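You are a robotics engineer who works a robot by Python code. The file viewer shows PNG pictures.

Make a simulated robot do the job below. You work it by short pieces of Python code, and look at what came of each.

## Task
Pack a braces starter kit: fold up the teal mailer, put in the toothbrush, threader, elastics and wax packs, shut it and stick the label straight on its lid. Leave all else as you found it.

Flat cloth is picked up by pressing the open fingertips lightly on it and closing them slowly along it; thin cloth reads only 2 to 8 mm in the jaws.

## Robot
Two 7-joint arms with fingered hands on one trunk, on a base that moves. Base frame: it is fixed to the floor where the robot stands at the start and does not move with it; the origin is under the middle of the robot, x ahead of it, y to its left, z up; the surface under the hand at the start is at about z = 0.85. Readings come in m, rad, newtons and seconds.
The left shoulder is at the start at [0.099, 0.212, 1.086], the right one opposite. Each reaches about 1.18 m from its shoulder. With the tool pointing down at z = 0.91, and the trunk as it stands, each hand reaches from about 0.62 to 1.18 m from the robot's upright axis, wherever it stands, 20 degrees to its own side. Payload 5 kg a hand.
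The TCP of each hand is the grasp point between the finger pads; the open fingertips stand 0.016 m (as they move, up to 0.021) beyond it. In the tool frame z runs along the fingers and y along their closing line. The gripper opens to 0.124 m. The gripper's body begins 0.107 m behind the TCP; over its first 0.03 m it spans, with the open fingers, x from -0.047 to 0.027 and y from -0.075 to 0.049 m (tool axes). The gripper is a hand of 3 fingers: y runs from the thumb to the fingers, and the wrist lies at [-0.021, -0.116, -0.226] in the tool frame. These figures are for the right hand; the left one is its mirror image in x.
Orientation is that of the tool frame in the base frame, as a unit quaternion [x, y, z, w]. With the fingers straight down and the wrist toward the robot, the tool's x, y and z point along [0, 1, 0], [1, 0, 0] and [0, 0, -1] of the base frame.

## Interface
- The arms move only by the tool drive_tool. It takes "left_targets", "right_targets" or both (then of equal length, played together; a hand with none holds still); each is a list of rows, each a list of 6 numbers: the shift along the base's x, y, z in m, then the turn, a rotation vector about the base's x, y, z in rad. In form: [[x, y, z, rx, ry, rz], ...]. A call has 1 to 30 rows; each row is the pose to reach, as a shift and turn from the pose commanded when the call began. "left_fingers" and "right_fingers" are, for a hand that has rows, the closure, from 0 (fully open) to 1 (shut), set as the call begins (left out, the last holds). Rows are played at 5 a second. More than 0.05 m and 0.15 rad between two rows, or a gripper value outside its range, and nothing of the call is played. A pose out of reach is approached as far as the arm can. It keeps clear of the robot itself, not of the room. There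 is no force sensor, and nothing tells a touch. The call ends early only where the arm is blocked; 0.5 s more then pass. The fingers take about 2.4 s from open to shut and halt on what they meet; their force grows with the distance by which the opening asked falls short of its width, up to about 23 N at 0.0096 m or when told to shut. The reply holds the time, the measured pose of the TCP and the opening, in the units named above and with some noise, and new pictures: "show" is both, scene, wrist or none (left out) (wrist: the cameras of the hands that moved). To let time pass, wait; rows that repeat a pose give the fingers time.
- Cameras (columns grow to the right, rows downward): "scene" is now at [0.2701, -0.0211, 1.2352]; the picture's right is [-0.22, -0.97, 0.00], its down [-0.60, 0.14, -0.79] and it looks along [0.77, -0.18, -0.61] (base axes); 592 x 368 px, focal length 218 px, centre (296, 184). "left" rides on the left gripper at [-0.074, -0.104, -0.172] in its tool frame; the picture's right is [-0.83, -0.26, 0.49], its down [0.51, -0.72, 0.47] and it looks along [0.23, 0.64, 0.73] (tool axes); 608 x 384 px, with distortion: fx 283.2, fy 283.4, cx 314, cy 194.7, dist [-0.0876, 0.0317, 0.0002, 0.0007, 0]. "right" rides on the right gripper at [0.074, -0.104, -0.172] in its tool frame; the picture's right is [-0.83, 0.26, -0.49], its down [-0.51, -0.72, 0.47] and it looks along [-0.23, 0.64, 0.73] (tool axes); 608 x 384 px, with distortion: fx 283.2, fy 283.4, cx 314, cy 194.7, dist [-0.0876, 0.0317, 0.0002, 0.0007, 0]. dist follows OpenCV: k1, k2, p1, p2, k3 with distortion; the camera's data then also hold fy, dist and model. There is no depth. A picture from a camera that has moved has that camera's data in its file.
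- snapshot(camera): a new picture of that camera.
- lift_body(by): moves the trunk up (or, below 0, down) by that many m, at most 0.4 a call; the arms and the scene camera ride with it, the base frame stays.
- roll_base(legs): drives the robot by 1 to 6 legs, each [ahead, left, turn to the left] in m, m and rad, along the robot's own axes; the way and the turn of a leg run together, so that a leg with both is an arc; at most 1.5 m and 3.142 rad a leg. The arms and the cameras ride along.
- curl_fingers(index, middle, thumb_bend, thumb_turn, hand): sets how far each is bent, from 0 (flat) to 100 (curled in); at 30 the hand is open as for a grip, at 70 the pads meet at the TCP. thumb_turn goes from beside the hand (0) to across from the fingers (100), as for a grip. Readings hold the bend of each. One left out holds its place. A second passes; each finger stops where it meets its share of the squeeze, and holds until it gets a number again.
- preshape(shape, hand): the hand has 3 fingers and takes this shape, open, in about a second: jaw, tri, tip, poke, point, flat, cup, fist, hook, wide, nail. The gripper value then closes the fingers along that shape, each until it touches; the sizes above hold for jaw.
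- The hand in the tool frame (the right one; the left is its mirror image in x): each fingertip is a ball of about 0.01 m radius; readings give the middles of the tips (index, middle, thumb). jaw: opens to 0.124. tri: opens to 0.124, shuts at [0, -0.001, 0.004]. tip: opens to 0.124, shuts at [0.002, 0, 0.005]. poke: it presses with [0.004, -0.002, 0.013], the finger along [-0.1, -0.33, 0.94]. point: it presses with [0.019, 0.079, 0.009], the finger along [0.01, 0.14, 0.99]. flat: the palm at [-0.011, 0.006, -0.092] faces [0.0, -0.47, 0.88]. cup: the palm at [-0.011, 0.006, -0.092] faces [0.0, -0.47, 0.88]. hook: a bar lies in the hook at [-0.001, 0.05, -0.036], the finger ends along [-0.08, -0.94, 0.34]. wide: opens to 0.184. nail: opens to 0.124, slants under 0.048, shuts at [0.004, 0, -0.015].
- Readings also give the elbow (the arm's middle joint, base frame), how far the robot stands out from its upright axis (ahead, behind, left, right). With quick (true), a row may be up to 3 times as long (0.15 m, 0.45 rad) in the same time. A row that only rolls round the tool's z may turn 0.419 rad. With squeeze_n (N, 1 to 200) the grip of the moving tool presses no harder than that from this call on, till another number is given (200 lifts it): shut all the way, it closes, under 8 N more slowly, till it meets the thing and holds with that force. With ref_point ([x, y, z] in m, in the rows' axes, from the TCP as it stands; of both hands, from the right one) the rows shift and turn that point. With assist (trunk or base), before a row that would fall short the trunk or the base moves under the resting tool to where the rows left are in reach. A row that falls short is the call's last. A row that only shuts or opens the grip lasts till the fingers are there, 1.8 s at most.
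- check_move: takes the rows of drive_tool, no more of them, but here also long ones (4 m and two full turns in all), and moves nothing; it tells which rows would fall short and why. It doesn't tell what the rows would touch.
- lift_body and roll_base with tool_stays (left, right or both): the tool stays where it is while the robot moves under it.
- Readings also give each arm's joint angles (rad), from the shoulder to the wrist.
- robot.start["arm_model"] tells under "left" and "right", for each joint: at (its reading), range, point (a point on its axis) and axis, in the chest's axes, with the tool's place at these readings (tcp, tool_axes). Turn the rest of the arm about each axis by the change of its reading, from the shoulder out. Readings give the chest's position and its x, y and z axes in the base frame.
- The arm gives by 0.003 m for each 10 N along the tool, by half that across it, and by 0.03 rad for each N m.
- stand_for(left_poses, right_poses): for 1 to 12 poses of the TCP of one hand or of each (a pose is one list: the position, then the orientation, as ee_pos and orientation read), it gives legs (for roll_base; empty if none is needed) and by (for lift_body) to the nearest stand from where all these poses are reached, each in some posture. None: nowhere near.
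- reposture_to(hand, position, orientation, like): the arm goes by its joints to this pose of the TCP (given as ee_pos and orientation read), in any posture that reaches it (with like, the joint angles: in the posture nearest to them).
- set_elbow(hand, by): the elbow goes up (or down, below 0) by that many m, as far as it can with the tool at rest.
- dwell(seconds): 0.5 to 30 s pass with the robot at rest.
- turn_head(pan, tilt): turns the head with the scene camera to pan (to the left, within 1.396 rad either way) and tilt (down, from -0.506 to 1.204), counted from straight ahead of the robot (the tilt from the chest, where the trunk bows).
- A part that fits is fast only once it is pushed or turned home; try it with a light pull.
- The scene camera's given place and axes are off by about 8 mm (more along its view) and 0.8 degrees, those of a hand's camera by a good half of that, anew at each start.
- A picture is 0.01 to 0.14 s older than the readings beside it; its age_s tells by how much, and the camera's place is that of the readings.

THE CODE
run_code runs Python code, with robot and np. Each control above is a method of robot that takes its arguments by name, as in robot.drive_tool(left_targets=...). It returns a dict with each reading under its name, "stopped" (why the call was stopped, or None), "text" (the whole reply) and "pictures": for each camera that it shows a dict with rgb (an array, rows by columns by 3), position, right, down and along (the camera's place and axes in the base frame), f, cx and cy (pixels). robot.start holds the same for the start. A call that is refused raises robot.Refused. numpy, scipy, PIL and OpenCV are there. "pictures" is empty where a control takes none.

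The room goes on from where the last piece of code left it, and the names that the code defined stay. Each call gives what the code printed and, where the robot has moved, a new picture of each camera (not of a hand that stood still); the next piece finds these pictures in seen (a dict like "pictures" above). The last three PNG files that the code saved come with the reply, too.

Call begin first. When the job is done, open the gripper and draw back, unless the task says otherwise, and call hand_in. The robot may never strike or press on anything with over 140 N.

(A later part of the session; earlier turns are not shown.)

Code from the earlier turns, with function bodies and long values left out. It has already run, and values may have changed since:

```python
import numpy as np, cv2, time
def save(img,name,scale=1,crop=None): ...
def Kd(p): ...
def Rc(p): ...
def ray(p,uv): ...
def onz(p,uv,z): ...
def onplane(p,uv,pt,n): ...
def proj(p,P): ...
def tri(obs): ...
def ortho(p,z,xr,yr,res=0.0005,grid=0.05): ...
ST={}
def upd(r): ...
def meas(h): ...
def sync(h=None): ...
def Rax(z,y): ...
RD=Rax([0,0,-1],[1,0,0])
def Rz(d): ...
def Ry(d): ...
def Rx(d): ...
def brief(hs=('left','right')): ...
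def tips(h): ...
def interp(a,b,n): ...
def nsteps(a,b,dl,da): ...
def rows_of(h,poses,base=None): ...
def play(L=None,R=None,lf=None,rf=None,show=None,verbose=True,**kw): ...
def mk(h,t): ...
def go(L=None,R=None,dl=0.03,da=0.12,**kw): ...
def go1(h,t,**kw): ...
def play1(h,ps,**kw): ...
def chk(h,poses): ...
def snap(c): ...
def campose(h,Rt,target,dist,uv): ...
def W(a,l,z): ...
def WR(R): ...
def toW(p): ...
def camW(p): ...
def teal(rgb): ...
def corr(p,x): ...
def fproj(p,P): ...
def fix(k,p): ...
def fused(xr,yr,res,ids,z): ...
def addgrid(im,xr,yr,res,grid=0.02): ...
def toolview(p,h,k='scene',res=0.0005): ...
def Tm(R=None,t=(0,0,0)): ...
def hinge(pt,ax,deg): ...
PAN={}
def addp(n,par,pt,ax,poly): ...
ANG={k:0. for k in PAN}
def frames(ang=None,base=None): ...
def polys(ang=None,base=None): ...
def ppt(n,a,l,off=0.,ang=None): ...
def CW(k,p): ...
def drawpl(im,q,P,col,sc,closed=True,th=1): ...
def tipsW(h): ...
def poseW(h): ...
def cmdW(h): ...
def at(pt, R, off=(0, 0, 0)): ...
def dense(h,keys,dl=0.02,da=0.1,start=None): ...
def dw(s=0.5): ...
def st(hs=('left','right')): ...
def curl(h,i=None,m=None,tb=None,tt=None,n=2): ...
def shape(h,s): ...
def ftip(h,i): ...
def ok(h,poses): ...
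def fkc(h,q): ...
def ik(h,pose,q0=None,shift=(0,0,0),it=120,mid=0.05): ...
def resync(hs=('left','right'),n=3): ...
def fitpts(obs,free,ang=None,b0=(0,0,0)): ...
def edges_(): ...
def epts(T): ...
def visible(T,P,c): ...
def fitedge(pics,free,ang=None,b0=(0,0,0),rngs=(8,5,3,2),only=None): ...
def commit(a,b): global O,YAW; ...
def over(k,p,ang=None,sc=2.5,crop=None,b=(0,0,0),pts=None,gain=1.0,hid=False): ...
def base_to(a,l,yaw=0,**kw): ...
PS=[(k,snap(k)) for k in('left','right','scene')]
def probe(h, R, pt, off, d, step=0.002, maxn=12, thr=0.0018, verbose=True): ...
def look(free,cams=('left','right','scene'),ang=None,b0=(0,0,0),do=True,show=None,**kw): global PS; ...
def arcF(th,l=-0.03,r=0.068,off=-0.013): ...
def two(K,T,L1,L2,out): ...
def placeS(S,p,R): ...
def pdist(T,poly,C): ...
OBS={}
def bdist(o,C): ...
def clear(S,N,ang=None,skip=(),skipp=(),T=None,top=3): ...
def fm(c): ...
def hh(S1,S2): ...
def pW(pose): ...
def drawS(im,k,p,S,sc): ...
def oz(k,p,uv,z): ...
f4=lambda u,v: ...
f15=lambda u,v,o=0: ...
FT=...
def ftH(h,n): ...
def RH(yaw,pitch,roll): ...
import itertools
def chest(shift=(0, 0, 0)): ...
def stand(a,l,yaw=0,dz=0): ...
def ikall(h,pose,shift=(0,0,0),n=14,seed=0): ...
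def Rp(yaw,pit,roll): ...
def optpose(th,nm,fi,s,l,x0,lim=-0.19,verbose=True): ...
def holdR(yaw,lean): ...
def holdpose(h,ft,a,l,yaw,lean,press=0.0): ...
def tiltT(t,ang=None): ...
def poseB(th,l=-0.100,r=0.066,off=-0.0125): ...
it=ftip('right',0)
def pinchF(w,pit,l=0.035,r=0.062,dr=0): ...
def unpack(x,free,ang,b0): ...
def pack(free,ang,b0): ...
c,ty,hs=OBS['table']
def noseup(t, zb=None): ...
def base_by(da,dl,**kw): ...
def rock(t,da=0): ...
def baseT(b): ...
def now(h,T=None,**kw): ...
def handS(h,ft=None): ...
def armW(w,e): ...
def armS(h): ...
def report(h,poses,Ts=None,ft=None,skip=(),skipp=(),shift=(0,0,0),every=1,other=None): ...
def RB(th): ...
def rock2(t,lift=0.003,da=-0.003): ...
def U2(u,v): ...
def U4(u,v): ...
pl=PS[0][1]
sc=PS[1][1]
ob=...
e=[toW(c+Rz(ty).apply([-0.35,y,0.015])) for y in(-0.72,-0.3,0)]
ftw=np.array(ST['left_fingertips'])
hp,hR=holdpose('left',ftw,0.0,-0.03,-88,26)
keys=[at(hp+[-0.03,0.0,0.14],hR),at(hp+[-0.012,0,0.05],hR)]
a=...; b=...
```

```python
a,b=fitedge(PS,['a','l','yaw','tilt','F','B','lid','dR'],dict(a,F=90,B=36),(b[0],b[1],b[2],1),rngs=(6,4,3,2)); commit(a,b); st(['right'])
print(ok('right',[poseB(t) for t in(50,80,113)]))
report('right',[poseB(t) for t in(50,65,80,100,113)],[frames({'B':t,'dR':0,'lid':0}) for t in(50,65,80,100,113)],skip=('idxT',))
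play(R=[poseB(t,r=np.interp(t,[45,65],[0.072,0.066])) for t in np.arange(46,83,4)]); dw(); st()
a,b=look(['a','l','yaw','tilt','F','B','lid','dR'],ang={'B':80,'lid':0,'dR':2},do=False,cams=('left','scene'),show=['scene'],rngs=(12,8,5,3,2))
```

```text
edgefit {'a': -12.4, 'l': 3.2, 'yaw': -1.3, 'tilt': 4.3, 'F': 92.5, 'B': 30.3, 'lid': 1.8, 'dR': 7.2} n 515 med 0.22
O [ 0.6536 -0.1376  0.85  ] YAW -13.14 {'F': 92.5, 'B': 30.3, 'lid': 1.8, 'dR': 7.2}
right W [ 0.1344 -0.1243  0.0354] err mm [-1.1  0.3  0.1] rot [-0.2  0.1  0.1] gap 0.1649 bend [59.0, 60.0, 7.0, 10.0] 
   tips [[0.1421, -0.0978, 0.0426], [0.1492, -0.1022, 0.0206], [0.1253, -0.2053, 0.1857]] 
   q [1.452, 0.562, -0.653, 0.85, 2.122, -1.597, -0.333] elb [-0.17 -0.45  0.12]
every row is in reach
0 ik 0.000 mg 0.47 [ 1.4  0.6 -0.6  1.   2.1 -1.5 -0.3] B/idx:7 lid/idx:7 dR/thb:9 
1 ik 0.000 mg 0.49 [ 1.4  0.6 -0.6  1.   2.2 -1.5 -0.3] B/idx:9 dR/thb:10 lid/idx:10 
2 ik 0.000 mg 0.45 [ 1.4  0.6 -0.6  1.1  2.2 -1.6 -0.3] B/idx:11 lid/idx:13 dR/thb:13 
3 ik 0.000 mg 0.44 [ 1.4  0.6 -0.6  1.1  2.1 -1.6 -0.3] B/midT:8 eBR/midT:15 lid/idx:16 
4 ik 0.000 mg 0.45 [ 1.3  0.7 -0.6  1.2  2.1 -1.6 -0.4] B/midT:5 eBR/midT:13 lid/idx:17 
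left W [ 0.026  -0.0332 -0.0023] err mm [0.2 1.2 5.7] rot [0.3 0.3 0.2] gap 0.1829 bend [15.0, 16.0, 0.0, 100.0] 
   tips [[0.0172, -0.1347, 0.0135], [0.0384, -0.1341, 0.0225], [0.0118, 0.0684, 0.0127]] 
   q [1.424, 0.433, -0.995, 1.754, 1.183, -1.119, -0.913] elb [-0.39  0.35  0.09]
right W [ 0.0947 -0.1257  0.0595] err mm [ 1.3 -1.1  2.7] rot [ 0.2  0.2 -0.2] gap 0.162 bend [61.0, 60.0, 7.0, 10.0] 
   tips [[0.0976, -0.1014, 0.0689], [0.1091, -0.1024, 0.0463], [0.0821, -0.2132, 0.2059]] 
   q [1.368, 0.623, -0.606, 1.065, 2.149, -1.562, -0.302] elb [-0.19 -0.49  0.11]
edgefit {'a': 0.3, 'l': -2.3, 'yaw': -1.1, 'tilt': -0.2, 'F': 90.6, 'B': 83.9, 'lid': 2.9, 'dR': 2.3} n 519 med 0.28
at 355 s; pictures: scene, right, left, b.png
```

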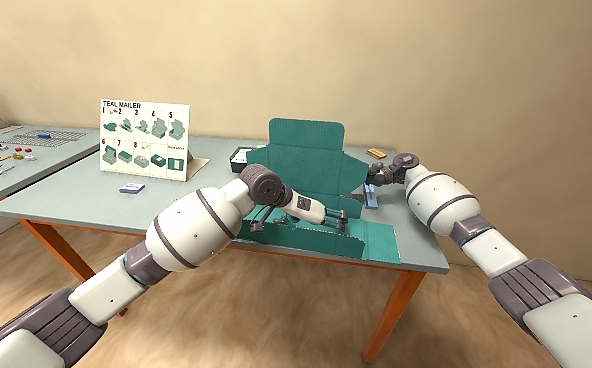

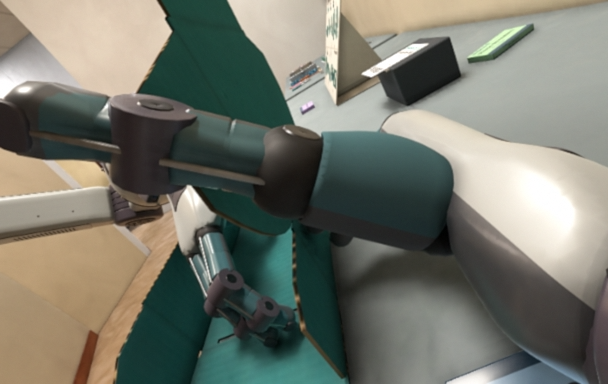

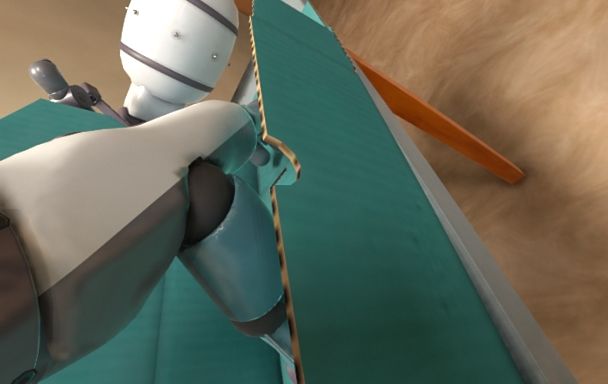

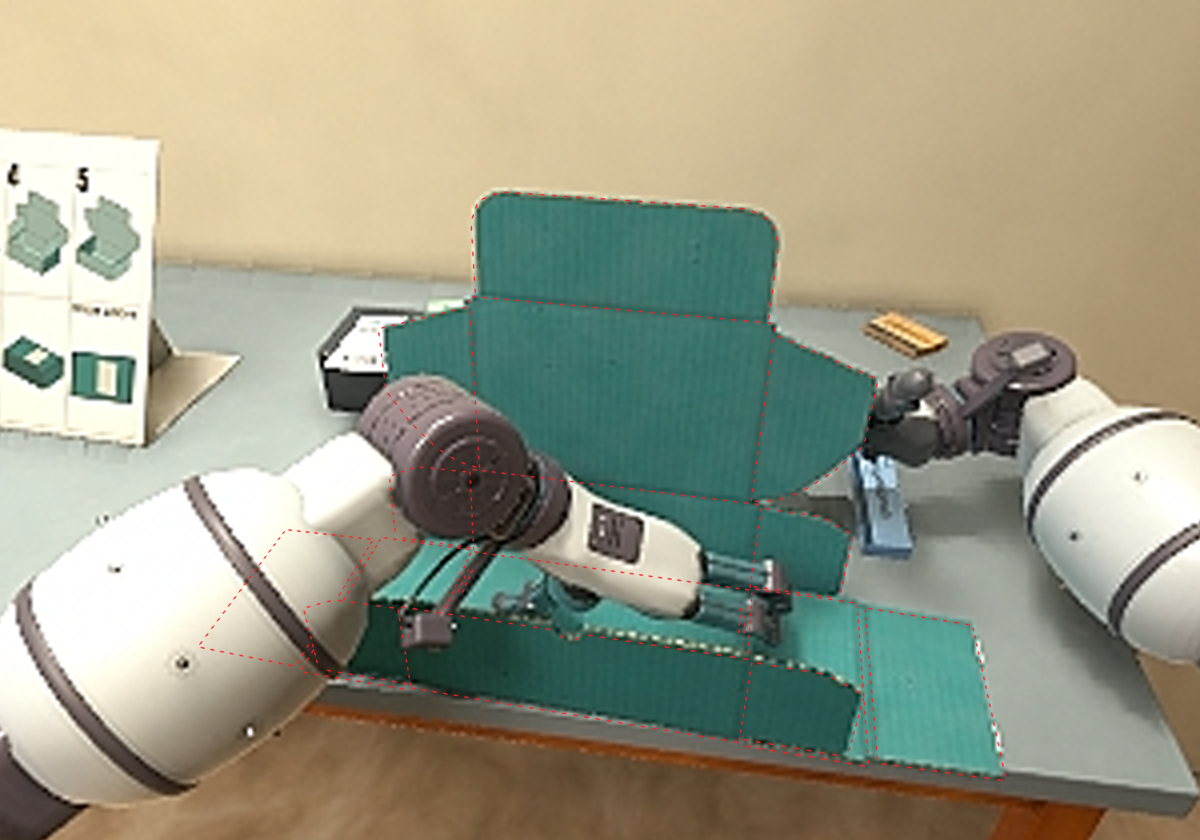

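```python
commit(dict(a,lid=0,dR=0),b)
play(R=[poseB(t) for t in np.arange(78,49,-6)]); dw()
a,b=look(['a','l','yaw','F','B','lid'],ang={'B':52},cams=('left','scene'),rngs=(12,8,5,3,2))
S,N=handS('left',ftw)
for th in(125,133):
    T=frames({'B':th,'lid':2,'F':90}); best=[]
    for a_,l_,yaw,lean in itertools.product((-0.02,-0.01,0.0,0.01),(-0.04,0,),(-90,-83,-76),(32,38,44)):
        p,R=holdpose('left',ftw,a_,l_,yaw,lean); SS=placeS(S,p,R); m=SS[:,2]>0.03
        cb=clear(SS[m],N[m],T=T,skipp=('base','SL','SR','IL','IR','spL','spR','table','wall','card','tb','label','disp','F','eFL','eFR'),top=3)
        cf=clear(SS[m],N[m],T=T,skipp=[k for k in list(PAN)+list(OBS) if k not in('F','eFL','eFR')],top=1)
        best.append((min(cb[0][0],cf[0][0]*0.5),(a_,l_,yaw,lean),fm(cb),fm(cf)))
    best.sort(key=lambda x:-x[0]); print(th)
    for b_ in best[:6]: print('   ',b_[1:])
```

```text
O [ 0.6534 -0.1399  0.85  ] YAW -14.28 {'F': 90.6, 'B': 83.9}
edgefit {'a': -1.8, 'l': 0.1, 'yaw': 0.1, 'F': 90.6, 'B': 57.6, 'lid': 0.5} n 501 med 0.28
O [ 0.6517 -0.1394  0.85  ] YAW -14.2 {'F': 90.6, 'B': 57.6, 'lid': 0.5}
125
    ((0.01, 0, -76, 44), 'B/mid:-5 tuck/wrist:1 lid/mid:1', 'F/palm:-10')
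    ((0.01, -0.04, -76, 44), 'eBR/mid:-5 tuck/wrist:1 dR/mid:2', 'F/palm:-12')
    ((0.0, 0, -83, 44), 'tuck/wrist:-1 B/mid:13 lid/wrist:14', 'F/palm:-13')
    ((-0.01, -0.04, -76, 38), 'tuck/wrist:-5 eBR/mid:11 dR/mid:12', 'F/thb:-15')
    ((-0.01, 0, -76, 38), 'tuck/wrist:-5 B/mid:11 lid/mid:12', 'F/thb:-15')
    ((0.0, 0, -76, 44), 'B/mid:3 lid/mid:8 tuck/wrist:9', 'F/palm:-16')
133
    ((-0.02, -0.04, -76, 44), 'tuck/wrist:-17 lid/wrist:10 eBR/mid:10', 'F/thb:-17')
    ((-0.02, 0, -76, 44), 'tuck/wrist:-17 lid/wrist:10 B/mid:10', 'F/thb:-17')
    ((-0.01, -0.04, -76, 44), 'tuck/wrist:-24 lid/wrist:2 eBR/mid:3', 'F/thb:-18')
    ((-0.01, 0, -76, 44), 'tuck/wrist:-24 lid/wrist:2 B/mid:3', 'F/thb:-18')
    ((-0.02, 0, -83, 44), 'tuck/wrist:-25 lid/wrist:5 dL/wrist:18', 'F/thb:-18')
    ((-0.02, -0.04, -83, 44), 'tuck/wrist:-25 lid/wrist:5 dR/mid:18', 'F/thb:-18')
at 357 s; pictures: scene, right
```

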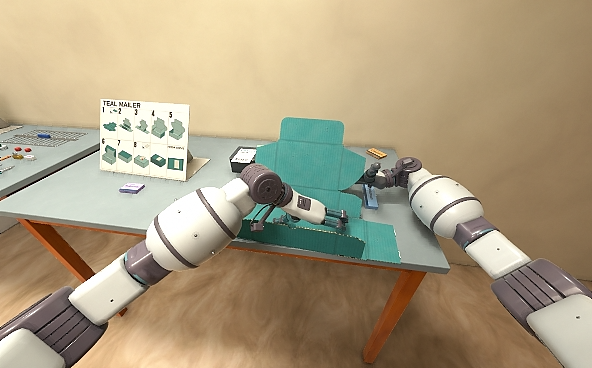

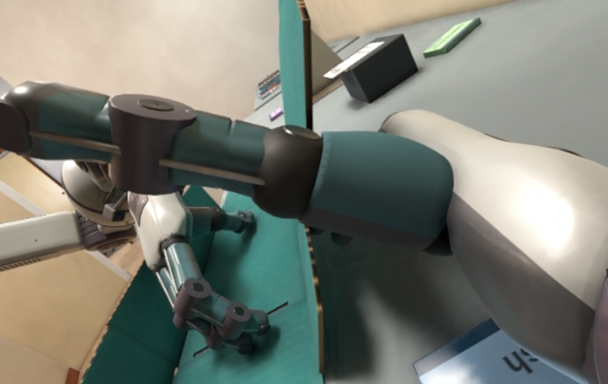

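```python
ANG['lid']=0
def hold(a_,l_,yaw,lean,press):
    p,R=holdpose('left',ftw,a_,l_,yaw,lean,press); return at(p,R)
print(ok('left',[hold(-0.005,-0.02,-84,26,0.0),hold(-0.005,-0.02,-80,42,0.006)]))
p,R=cmdW('left'); go(L=at(p+[0,0,0.009],R),dl=0.004)
go(L=hold(-0.006,-0.025,-84,26,-0.003),dl=0.008); go(L=hold(-0.006,-0.025,-84,26,0.006),dl=0.003)
play(L=[hold(-0.006,-0.025,-84+(le-26)/4,le,0.006) for le in np.arange(28,43,2.)]); dw(); st(['left'])
a,b=look(['a','l','yaw','F','B','lid'],ang={'F':83},cams=('left','scene'),show=['scene'],rngs=(12,8,5,3,2))
```

```text
every row is in reach
left W [ 0.012  -0.0241  0.0009] err mm [1.5 0.3 4.8] rot [ 0.1  0.  -0.5] gap 0.1833 bend [15.0, 16.0, 0.0, 100.0] 
   tips [[0.0103, -0.1248, 0.012], [0.0283, -0.1239, 0.0277], [-0.0186, 0.0758, 0.0136]] 
   q [1.302, 0.515, -0.993, 1.962, 0.822, -0.949, -0.791] elb [-0.45  0.37  0.06]
edgefit {'a': -9.0, 'l': 3.2, 'yaw': -2.9, 'F': 81.3, 'B': 48.6, 'lid': 0.1} n 458 med 0.22
O [ 0.6439 -0.1341  0.85  ] YAW -17.06 {'F': 81.3, 'B': 48.6, 'lid': 0.1}
at 363 s; pictures: scene, left, b.png
```

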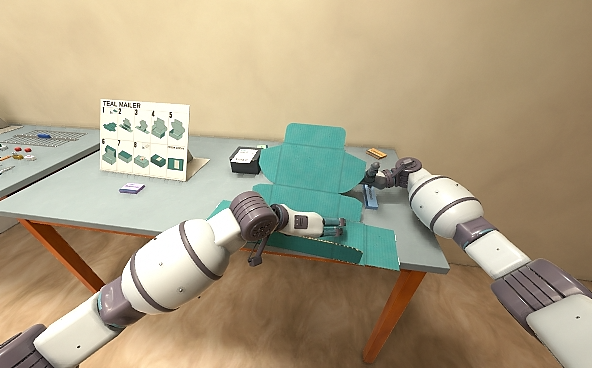

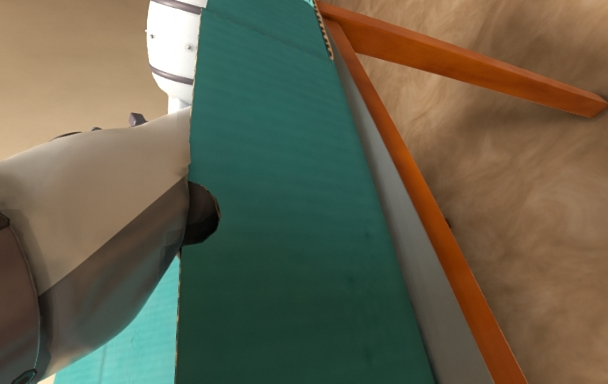

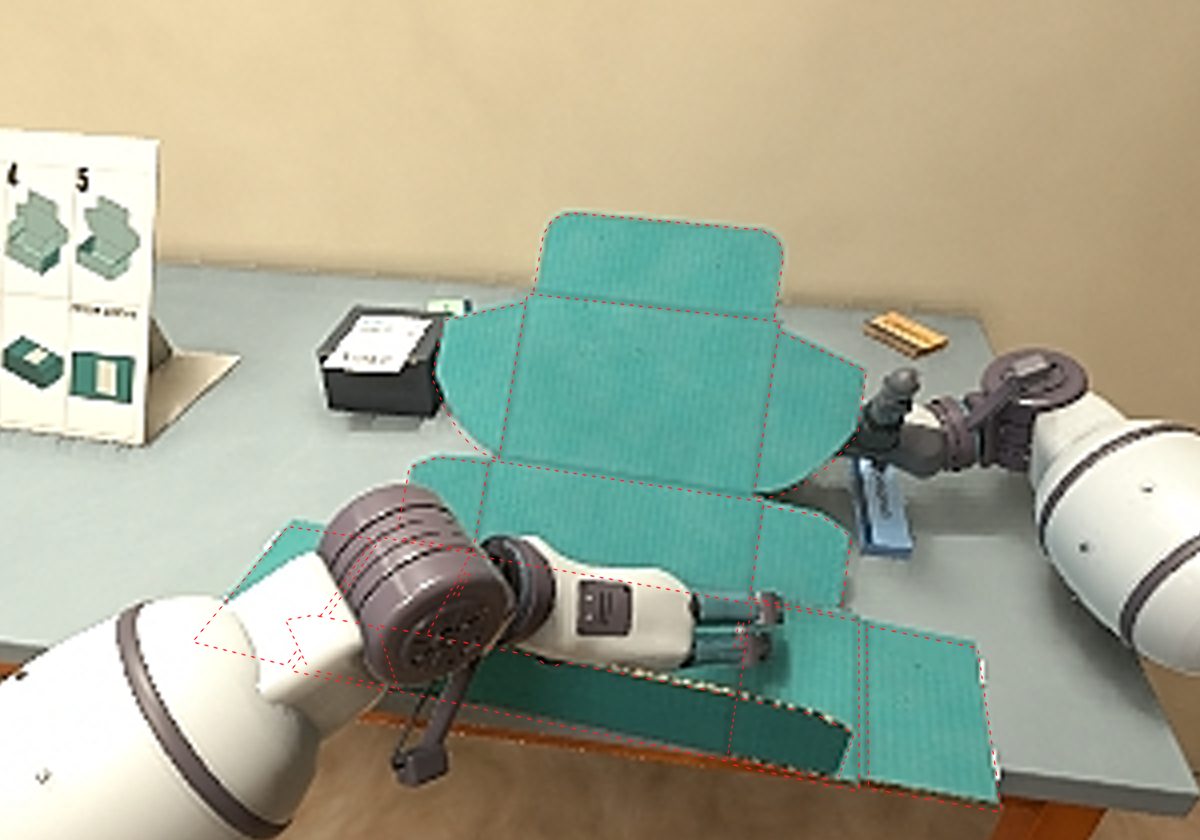

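```python
p,R=cmdW('left'); go(L=at(p+[0,0,-0.003],R),dl=0.002)
print(tipsW('right')[0],ppt('B',0.142,-0.1,-0.0125,{'B':48}))
play(R=[poseB(t,r=0.068) for t in np.arange(48,109,5)]); dw(); st()
a,b=look(['a','l','yaw','F','B','lid'],ang={'B':108,'lid':2},cams=('left','scene','right'),show=['scene'],rngs=(12,8,5,3,2),do=False)
```

```text
[ 0.1388 -0.0958  0.0503] [ 0.1295 -0.1     0.0422]
left W [ 0.022  -0.027  -0.0001] err mm [ 1.2 -0.5  6.8] rot [ 0.1  0.  -0.4] gap 0.1832 bend [14.0, 16.0, 0.0, 100.0] 
   tips [[0.0248, -0.1307, 0.0117], [0.0434, -0.1259, 0.0268], [-0.0137, 0.0719, 0.0117]] 
   q [1.299, 0.515, -0.993, 1.963, 0.819, -0.948, -0.791] elb [-0.45  0.35  0.05]
right W [ 0.0651 -0.1245  0.0637] err mm [-0.5  0.5  2. ] rot [ 0.4  0.2 -0.1] gap 0.1628 bend [61.0, 60.0, 3.0, 10.0] 
   tips [[0.0645, -0.1006, 0.072], [0.0791, -0.1001, 0.0521], [0.0422, -0.2138, 0.2089]] 
   q [1.269, 0.714, -0.581, 1.318, 2.131, -1.459, -0.298] elb [-0.17 -0.54  0.1 ]
edgefit {'a': 8.2, 'l': -0.3, 'yaw': -1.1, 'F': 75.8, 'B': 115.0, 'lid': -3.4} n 609 med 0.25
at 368 s; pictures: scene, right, b.png
```

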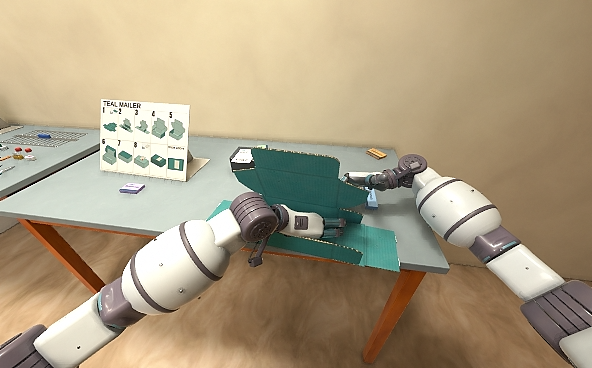

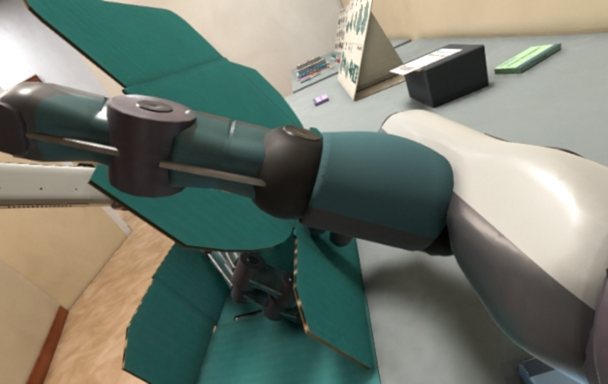

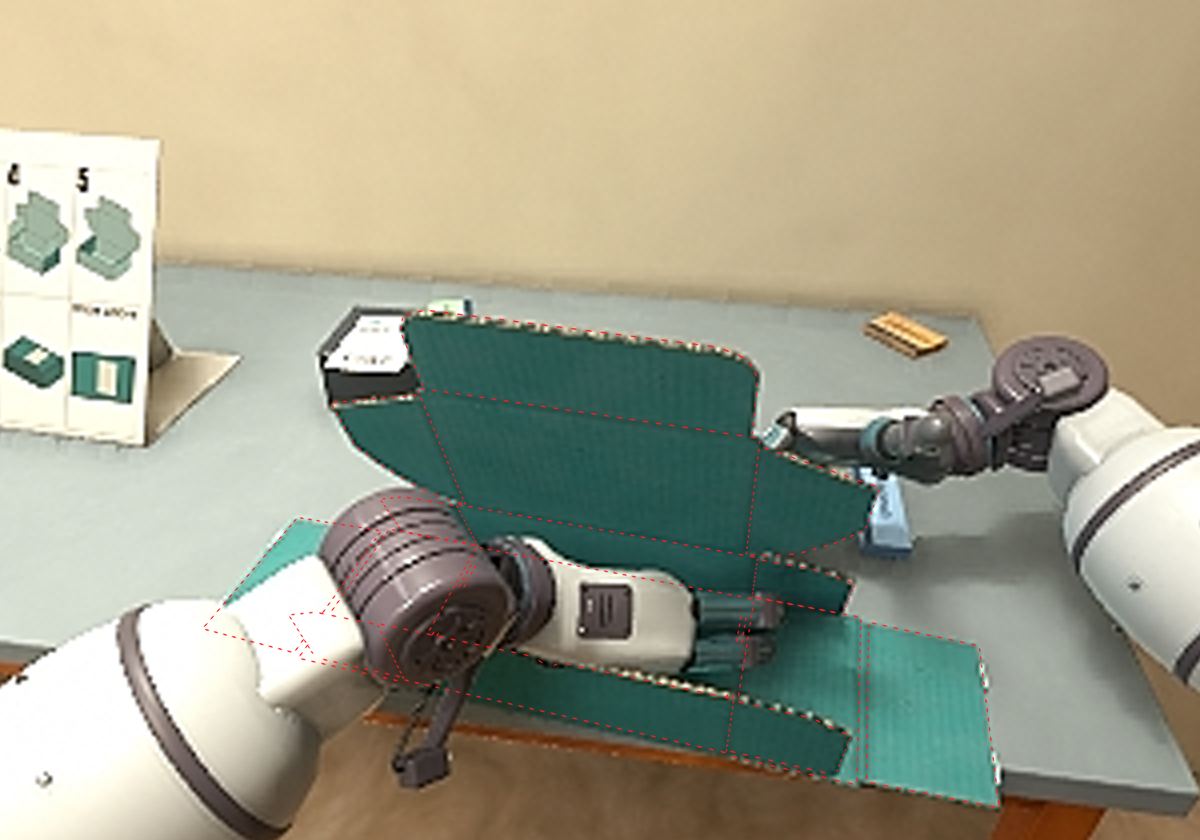

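```python
def angB(g,cams=('scene','right'),free=('B','lid')):
    a,b=look(list(free),ang={'B':g,'lid':0},cams=cams,do=False,rngs=(12,8,5,3,2),only=['B','lid','tuck','dL','dR','eBR','eBL']); return a
angB(112)
for rep in range(2):
    play(R=[poseB(t,r=0.068) for t in ([112,115,118] if rep==0 else list(np.arange(70,116,6))+[118])]); dw(); print(tipsW('right')[0],tipsW('left')[1]); angB(121)
    play(R=[poseB(t,r=0.068) for t in np.arange(112,63,-6)]); dw(); a=angB(79)
save(over('scene',PS[0][1],a,sc=4,crop=(150,70,450,280)),'a.png')
```

```text
edgefit {'B': 106.0, 'lid': 5.9} n 289 med 0.24
[ 0.0539 -0.0983  0.069 ] [ 0.0434 -0.1261  0.0267]
edgefit {'B': 117.1, 'lid': 5.1} n 283 med 0.28
edgefit {'B': 78.0, 'lid': 1.1} n 299 med 0.3
[ 0.0537 -0.0989  0.0683] [ 0.0434 -0.1259  0.0269]
edgefit {'B': 116.7, 'lid': 5.5} n 276 med 0.29
edgefit {'B': 83.4, 'lid': 1.9} n 301 med 0.3
at 378 s; pictures: scene, right, a.png
```

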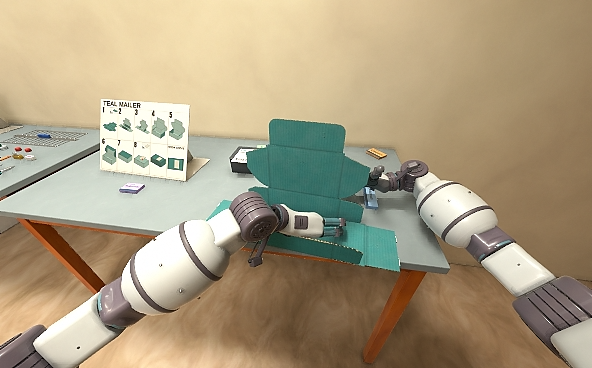

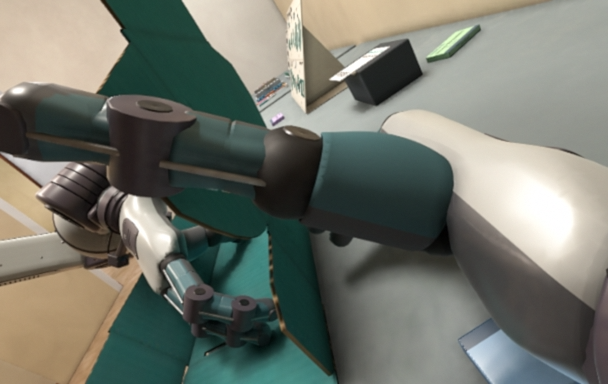

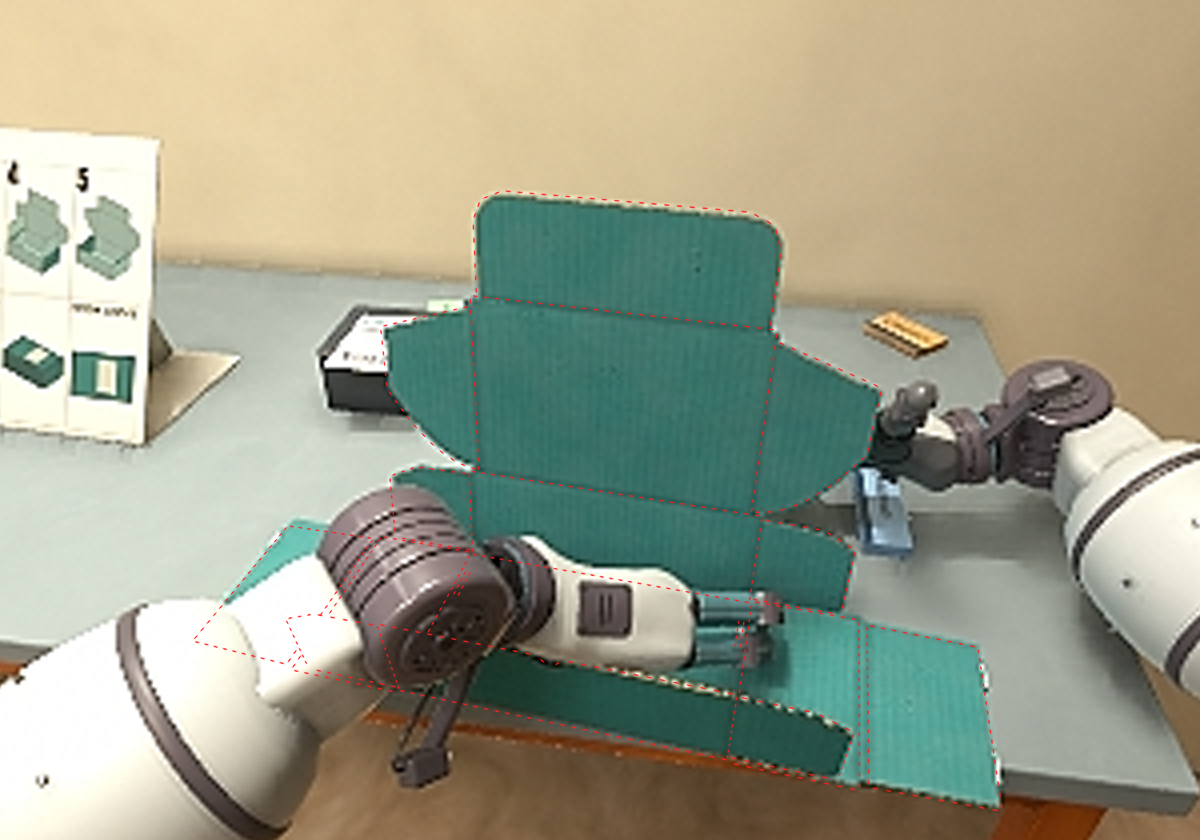

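```python
play(R=[poseB(t,r=0.068) for t in list(np.arange(70,116,6))+[118]]); dw(); angB(118)
play(R=[poseB(t,r=0.068) for t in np.arange(112,63,-6)]); dw(); a=angB(86)
```

```text
edgefit {'B': 117.1, 'lid': 5.5} n 266 med 0.3
edgefit {'B': 87.3, 'lid': 2.4} n 300 med 0.3
at 384 s; pictures: scene
```

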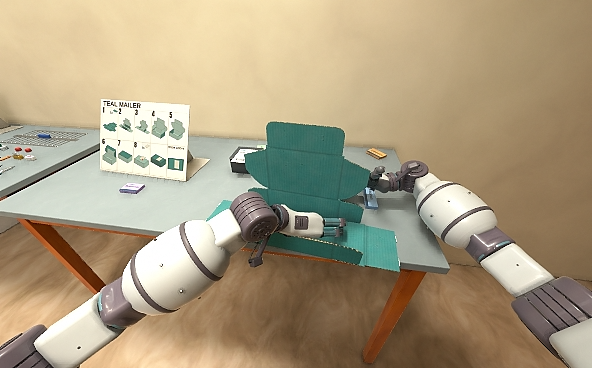

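```python
ANG.update(B=87,lid=2)
p,R=cmdW('right'); play(R=dense('right',[at(p+[0.01,-0.05,0.015],R),at(p+[0.01,-0.13,0.08],R),at((0.0,-0.36,0.24),Rz(50)*RD)],dl=0.025)); 
play(L=[hold(0.006,-0.025,-84,le,0.002) for le in np.arange(40,9,-5.)])
p,R=cmdW('left'); go(L=at(p+[0,0,0.03],R),dl=0.01); go(L=at(p+[-0.03,0.03,0.15],R)); go(L=at((-0.10,0.24,0.22),Rz(-45)*RD))
shape('left','jaw'); shape('right','jaw')
go(R=at((-0.12,-0.33,0.22),Rz(45)*RD))
base_to(-0.76,0.0,0)
r=upd(robot.turn_head(pan=0.0,tilt=0.62))
go(L=at((-0.03,0.27,0.18),Rz(-45)*RD),R=at((-0.03,-0.27,0.18),Rz(45)*RD))
a,b=look(['a','l','yaw','F','B','lid','dL','dR','eBL','eBR','eFL','eFR','tuck'],ang={'F':88},show=['left','right','scene'])
```

```text
base [-0.7529 -0.0016  0.    ] 0.16157236402213115
edgefit {'a': 5.5, 'l': 0.7, 'yaw': -1.5, 'F': 79.6, 'B': 89.0, 'lid': 0.9, 'dL': -0.8, 'dR': 2.3, 'eBL': -0.1, 'eBR': 0.5, 'eFL': -0.3, 'eFR': 2.1, 'tuck': 1.7} n 1520 med 0.28
O [ 0.6493 -0.1351  0.85  ] YAW -18.52 {'F': 79.6, 'B': 89.0, 'lid': 0.9, 'tuck': 1.7, 'eFL': -0.3, 'eBL': -0.1, 'dL': -0.8, 'eFR': 2.1, 'eBR': 0.5, 'dR': 2.3}
at 409 s; pictures: scene, right, left, a.png, b.png, c.png
```

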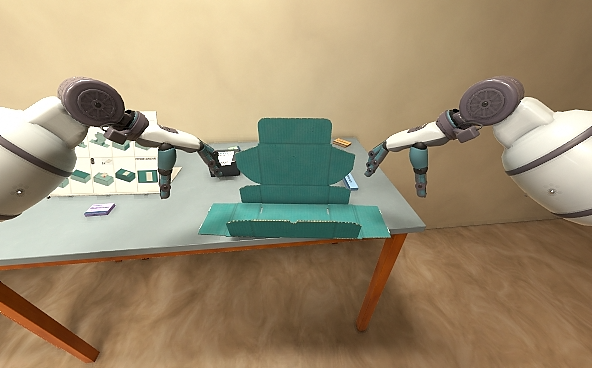

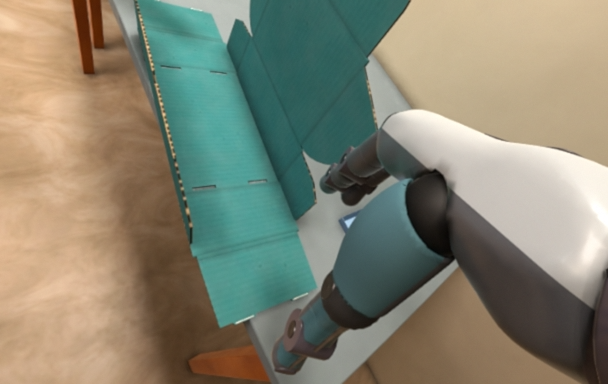

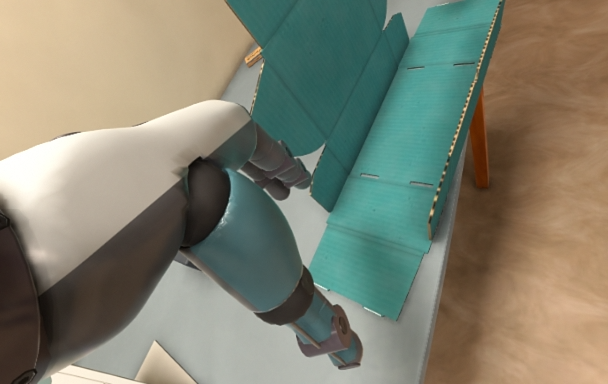

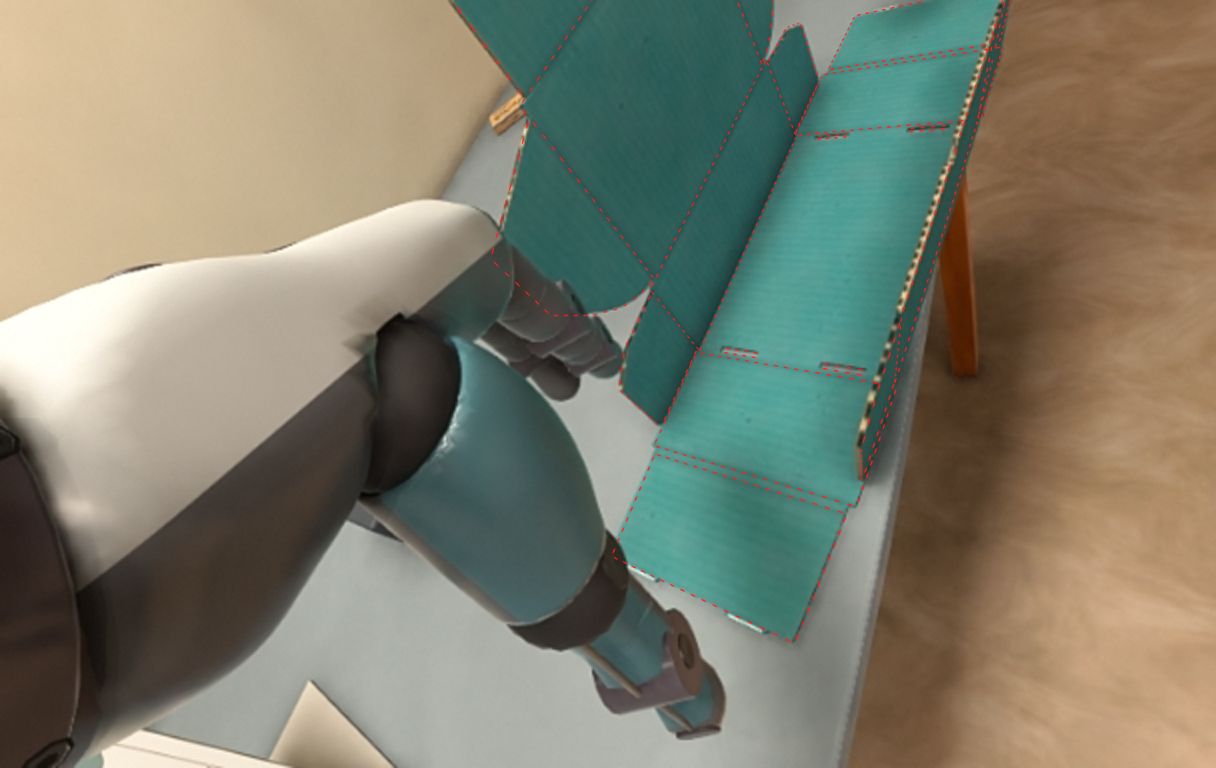

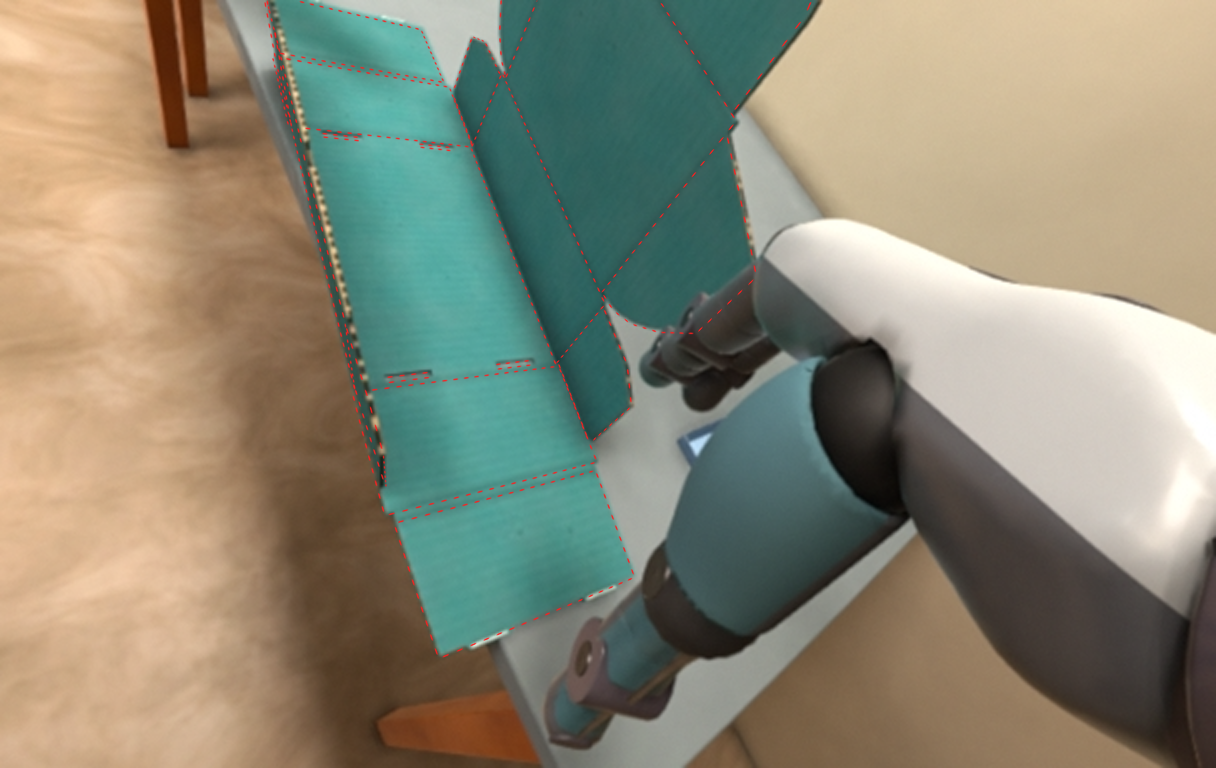

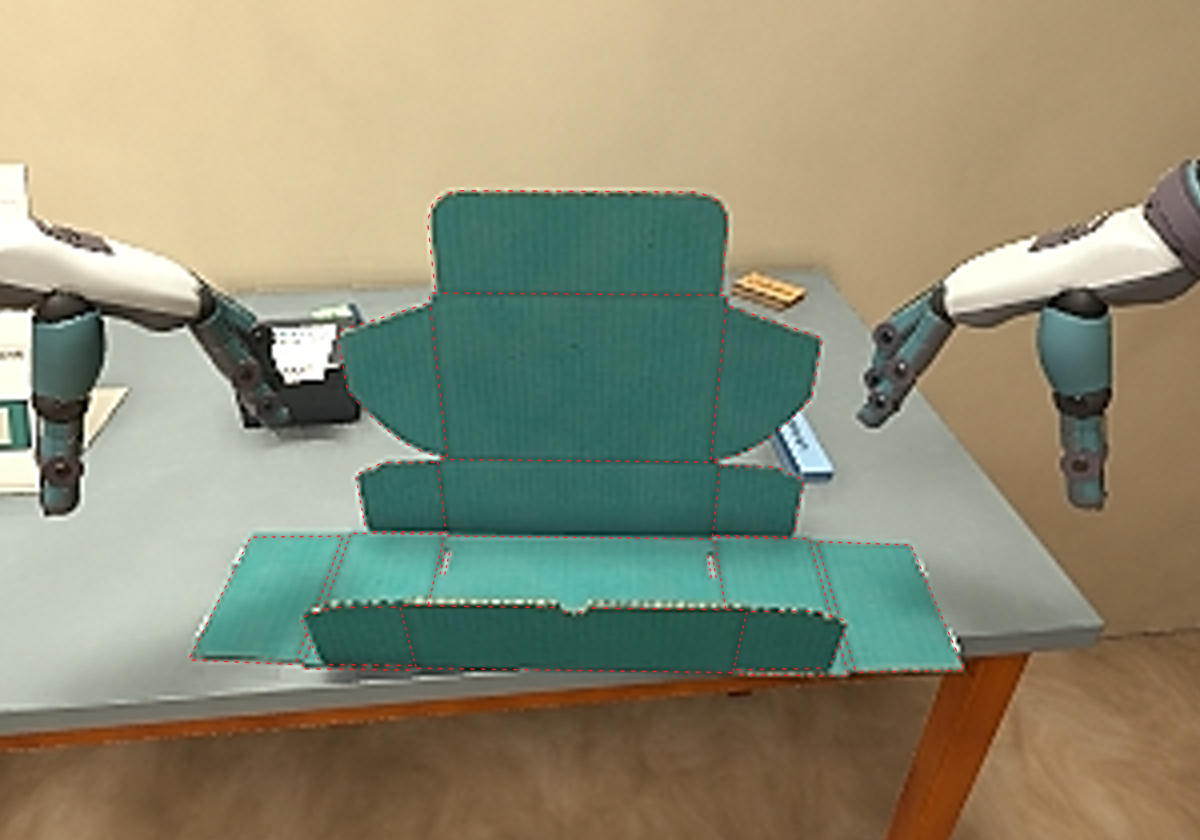

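```python
ANG.update(dL=0,dR=1,eBL=0,eBR=0,eFL=0,eFR=0,tuck=0)
shape('right','flat'); curl('right',i=12,m=100,n=3); dw(); print(ST['right_bend'],ST['right_fingertips'])
shape('left','wide'); dw()
ftp=np.array(ST['right_fingertips']); FT['one']=ftp.copy(); it=ftp[0]
def Rg(yaw,pit,lean=0): return Rz(yaw)*Ry(-pit)*Rx(lean)*RD
def earpt(n,psi,r=0.055,z=0.040,off=-0.0125,ang=None):
    s=1 if n[2]=='L' else -1; sa=1 if n[1]=='B' else -1
    return ppt(n,sa*(0.076+z),s*(0.1185+r),off,dict(ang or {},**{n:psi}))
def score(h,ft,fi,pts,Rs,Ts,other=None,near=0.03,skipp=()):
    S,N=handS(h,ft); keep=np.linalg.norm(S[:,:3]-ft[fi],axis=1)>near; best=(9,)
    for p,R,T in zip(pts,Rs,Ts):
        SS=placeS(S,p-R.apply(ft[fi]),R); c=clear(SS[keep],N[keep],T=T,top=1,skipp=skipp)[0]
        if other is not None:
            d=hh(SS,other)
            if d<c[0]: c=(d,'other','hand')
        if c[0]<best[0]: best=c
    return best
hp,hR=holdpose('left',ftw,0.0,0.075,-90,12); SL=placeS(handS('left',ftw)[0],hp,hR)
print(fm(clear(SL[SL[:,2]>0.03],handS('left',ftw)[1][SL[:,2]>0.03],{'F':89})))
for n,extra in(('eBR',{'F':89}),('eFR',{'F':89,'eBR':90})):
    for psis in((0,20,40),(60,90,120)):
        Ts=[frames(dict(extra,**{n:p})) for p in psis]; pts=[earpt(n,p,ang=extra) for p in psis]; res=[]
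        for yaw,pit in itertools.product((30,50,70,85,100),(-30,-15,0,12)):
            c=score('right',ftp,0,pts,[Rg(yaw,pit)]*3,Ts,SL,skipp=('wall','card','label','disp')); res.append((round(float(c[0]),3),yaw,pit,c[1],str(c[2])))
        res.sort(reverse=True); print(n,psis,res[:6])
```

```text
[11.0, 70.0, 34.0, 18.0] [[0.013, 0.1019, -0.0131], [-0.0153, 0.0098, 0.0039], [0.0506, 0.0692, -0.0579]]
base/mid:17 table/mid:20 SL/thb:21
eBR (0, 20, 40) [(0.008, 100, 12, 'eBR', 'idx'), (0.005, 100, 0, 'eBR', 'idx'), (0.004, 100, -15, 'eBR', 'idx'), (0.003, 85, 12, 'eBR', 'idx'), (0.0, 85, 0, 'eBR', 'idx'), (0.0, 85, -15, 'eBR', 'idx')]
eBR (60, 90, 120) [(0.015, 70, 0, 'eBR', 'idx'), (0.01, 85, 0, 'dR', 'palm'), (0.01, 70, -15, 'eBR', 'idx'), (0.009, 50, 0, 'eBR', 'idx'), (0.008, 85, -15, 'dR', 'palm'), (0.007, 85, 12, 'IR', 'midT')]
eFR (0, 20, 40) [(0.023, 30, 12, 'eFR', 'idx'), (0.019, 30, 0, 'eFR', 'idx'), (0.017, 50, 12, 'eFR', 'idx'), (0.013, 50, 0, 'eFR', 'idx'), (0.012, 30, -15, 'eFR', 'idx'), (0.009, 50, -15, 'eFR', 'idx')]
eFR (60, 90, 120) [(0.012, 100, 0, 'eBR', 'idx'), (0.011, 100, -15, 'eFR', 'idx'), (0.009, 85, 0, 'eFR', 'thbT'), (0.007, 100, 12, 'IR', 'midT'), (0.007, 85, 12, 'IR', 'midT'), (0.005, 85, -30, 'eFR', 'thbT')]
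at 416 s; pictures: scene, right, left
```

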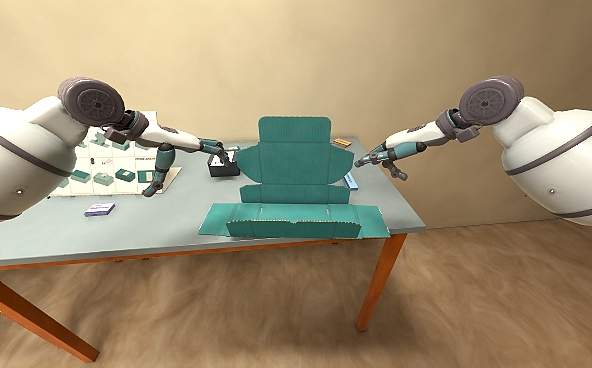

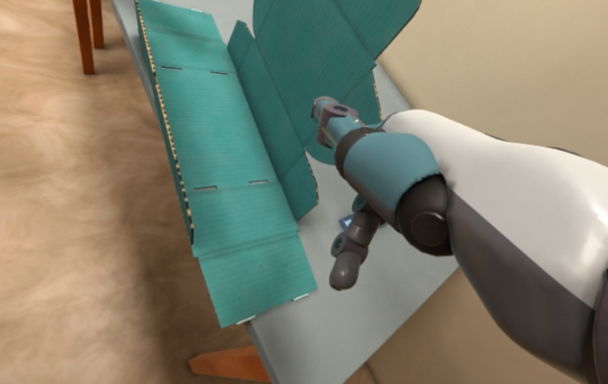

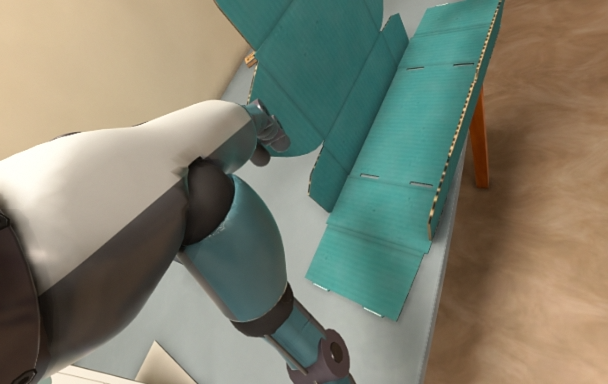

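```python
def curl(h,i=None,m=None,tb=None,tt=None,n=3):
    tg=dict(index=i,middle=m,thumb_bend=tb,thumb_turn=tt)
    for k in range(n):
        a={kk:(v if k%2==0 else (v+2 if v<50 else v-2)) for kk,v in tg.items() if v is not None}
        upd(robot.curl_fingers(hand=h,**a))
curl('right',m=100,n=3); dw(); print(ST['right_bend'],ST['right_fingertips'])
ftp=np.array(ST['right_fingertips']); FT['one']=ftp.copy(); it=ftp[0]
def dpplan(h,ft,off,pts,Ts,cands,other=None,near=0.03,skipp=('wall','card','label','disp'),want=0.012,wrot=0.00012,maxd=21,mk=Rg):
    S,N=handS(h,ft); keep=np.linalg.norm(S[:,:3]-off,axis=1)>near; S=S[keep];N=N[keep]
    Rs=[mk(*c) for c in cands]; rel=np.array([R.apply(S[:,:3]-off) for R in Rs]); r=S[:,3]; C=[]
    for p,T in zip(pts,Ts):
        X=(rel+p).reshape(-1,3); d=np.full(len(X),9.)
        for pn in PAN:
            if pn not in skipp: d=np.minimum(d,pdist(T[pn],PAN[pn][3],X))
        for on,o in OBS.items():
            if on not in skipp: d=np.minimum(d,bdist(o,X))
        if other is not None: d=np.minimum(d,(np.linalg.norm(X[:,None]-other[None,:,:3],axis=2)-other[None,:,3]).min(1))
        C.append((d.reshape(len(Rs),-1)-r).min(1))
    C=np.array(C); cost=np.clip(want-C,0,None)**2/want
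    q=np.array([R.as_quat() for R in Rs]); D=np.degrees(2*np.arccos(np.clip(np.abs(q@q.T),0,1))); tr=np.where(D>maxd,9,wrot*D**2/10)
    V=cost[0].copy(); bp=[]
    for i in range(1,len(pts)):
        M=V[:,None]+tr; bp.append(M.argmin(0)); V=M.min(0)+cost[i]
    j=V.argmin(); path=[j]
    for b_ in bp[::-1]: j=b_[j]; path.append(j)
    path=path[::-1]
    return [cands[j] for j in path],[round(float(C[i,j])*1000) for i,j in enumerate(path)]
psis=np.arange(0,121,15)
cands=list(itertools.product(range(30,111,10),(-30,-20,-10,0,10),(-20,0,20)))
EP_={}
for n,extra in(('eBR',{'F':89}),('eFR',{'F':89,'eBR':90})):
    Ts=[frames(dict(extra,**{n:p})) for p in psis]; pts=[earpt(n,p,ang=extra) for p in psis]
    EP_[n]=dpplan('right',ftp,it,pts,Ts,cands,SL); print(n,EP_[n])
```

```text
[10.0, 94.0, 34.0, 19.0] [[0.0132, 0.1043, -0.0139], [-0.0134, -0.0184, -0.0559], [0.0506, 0.0692, -0.0579]]
eBR ([(90, 10, 20), (90, 10, 20), (90, 10, 20), (90, 10, 20), (90, 10, 20), (90, 10, 20), (90, 10, 20), (90, 10, 20), (90, 10, 20)], [12, 17, 22, 26, 28, 28, 27, 23, 12])
eFR ([(90, 10, -20), (90, 10, -20), (90, 10, -20), (90, 10, -20), (90, 10, -20), (90, 10, -20), (90, 10, -20), (90, 10, -20), (90, 10, -20)], [10, 15, 20, 24, 27, 28, 27, 24, 11])
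at 420 s; pictures: scene
```

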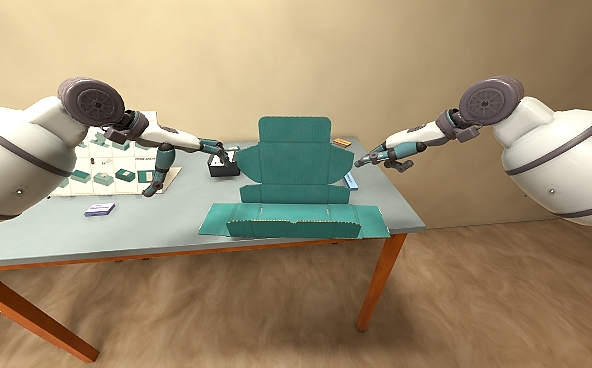

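```python
def holdgo(h,ft,a_,l_,yaw,lean,press=0.006,up=0.13,check=True):
    p,R=holdpose(h,ft,a_,l_,yaw,lean); keys=[at(p+[-0.01,0,up],R),at(p+[0,0,0.012],R)]
    t=ok(h,keys); 
    if not t.startswith('every'): print(t); return False
    play1(h,dense(h,keys,dl=0.025)); go1(h,at(p+[0,0,-press],R),dl=0.004); dw(); st([h]); return True
def unhold(h,up=0.13):
    p,R=cmdW(h); go1(h,at(p+[0,0,0.02],R),dl=0.007); go1(h,at(p+[-0.01,0,up],R))
go(R=at((-0.12,-0.2,0.16),Rg(55,10),it))
holdgo('left',ftw,0.0,0.075,-90,12)
def poseF(t,l=-0.07,r=0.066): return at(ppt('F',-0.076-r,l,-0.0125,{'F':t}),Rg(55,10),it)
keys=[at((-0.14,-0.10,0.09),Rg(55,10),it),poseF(68)]
print(ok('right',keys+[poseF(100)])); report('right',keys,frames())
```

```text
left W [ 0.0086  0.0747 -0.008 ] err mm [0.3 1.8 2.6] rot [ 0.4 -0.2  0.1] gap 0.1842 bend [14.0, 16.0, 0.0, 100.0] 
   tips [[-0.0024, -0.0272, 0.0111], [0.0207, -0.0257, 0.0136], [0.0054, 0.1773, 0.0113]] 
   q [1.456, 0.634, -0.929, 1.627, 1.435, -1.22, -0.922] elb [-0.36  0.46  0.13]
every row is in reach
0 ik 0.000 mg 0.21 [ 1.   1.2 -0.6  2.3  1.3 -1.  -0. ] F/idxT:38 eFR/idxT:42 base/idxT:97 
1 ik 0.000 mg 0.28 [ 1.   1.  -0.6  2.2  1.2 -1.  -0. ] F/idxT:14 eFR/mid:29 base/idxT:55
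at 428 s; pictures: scene, right, left
```

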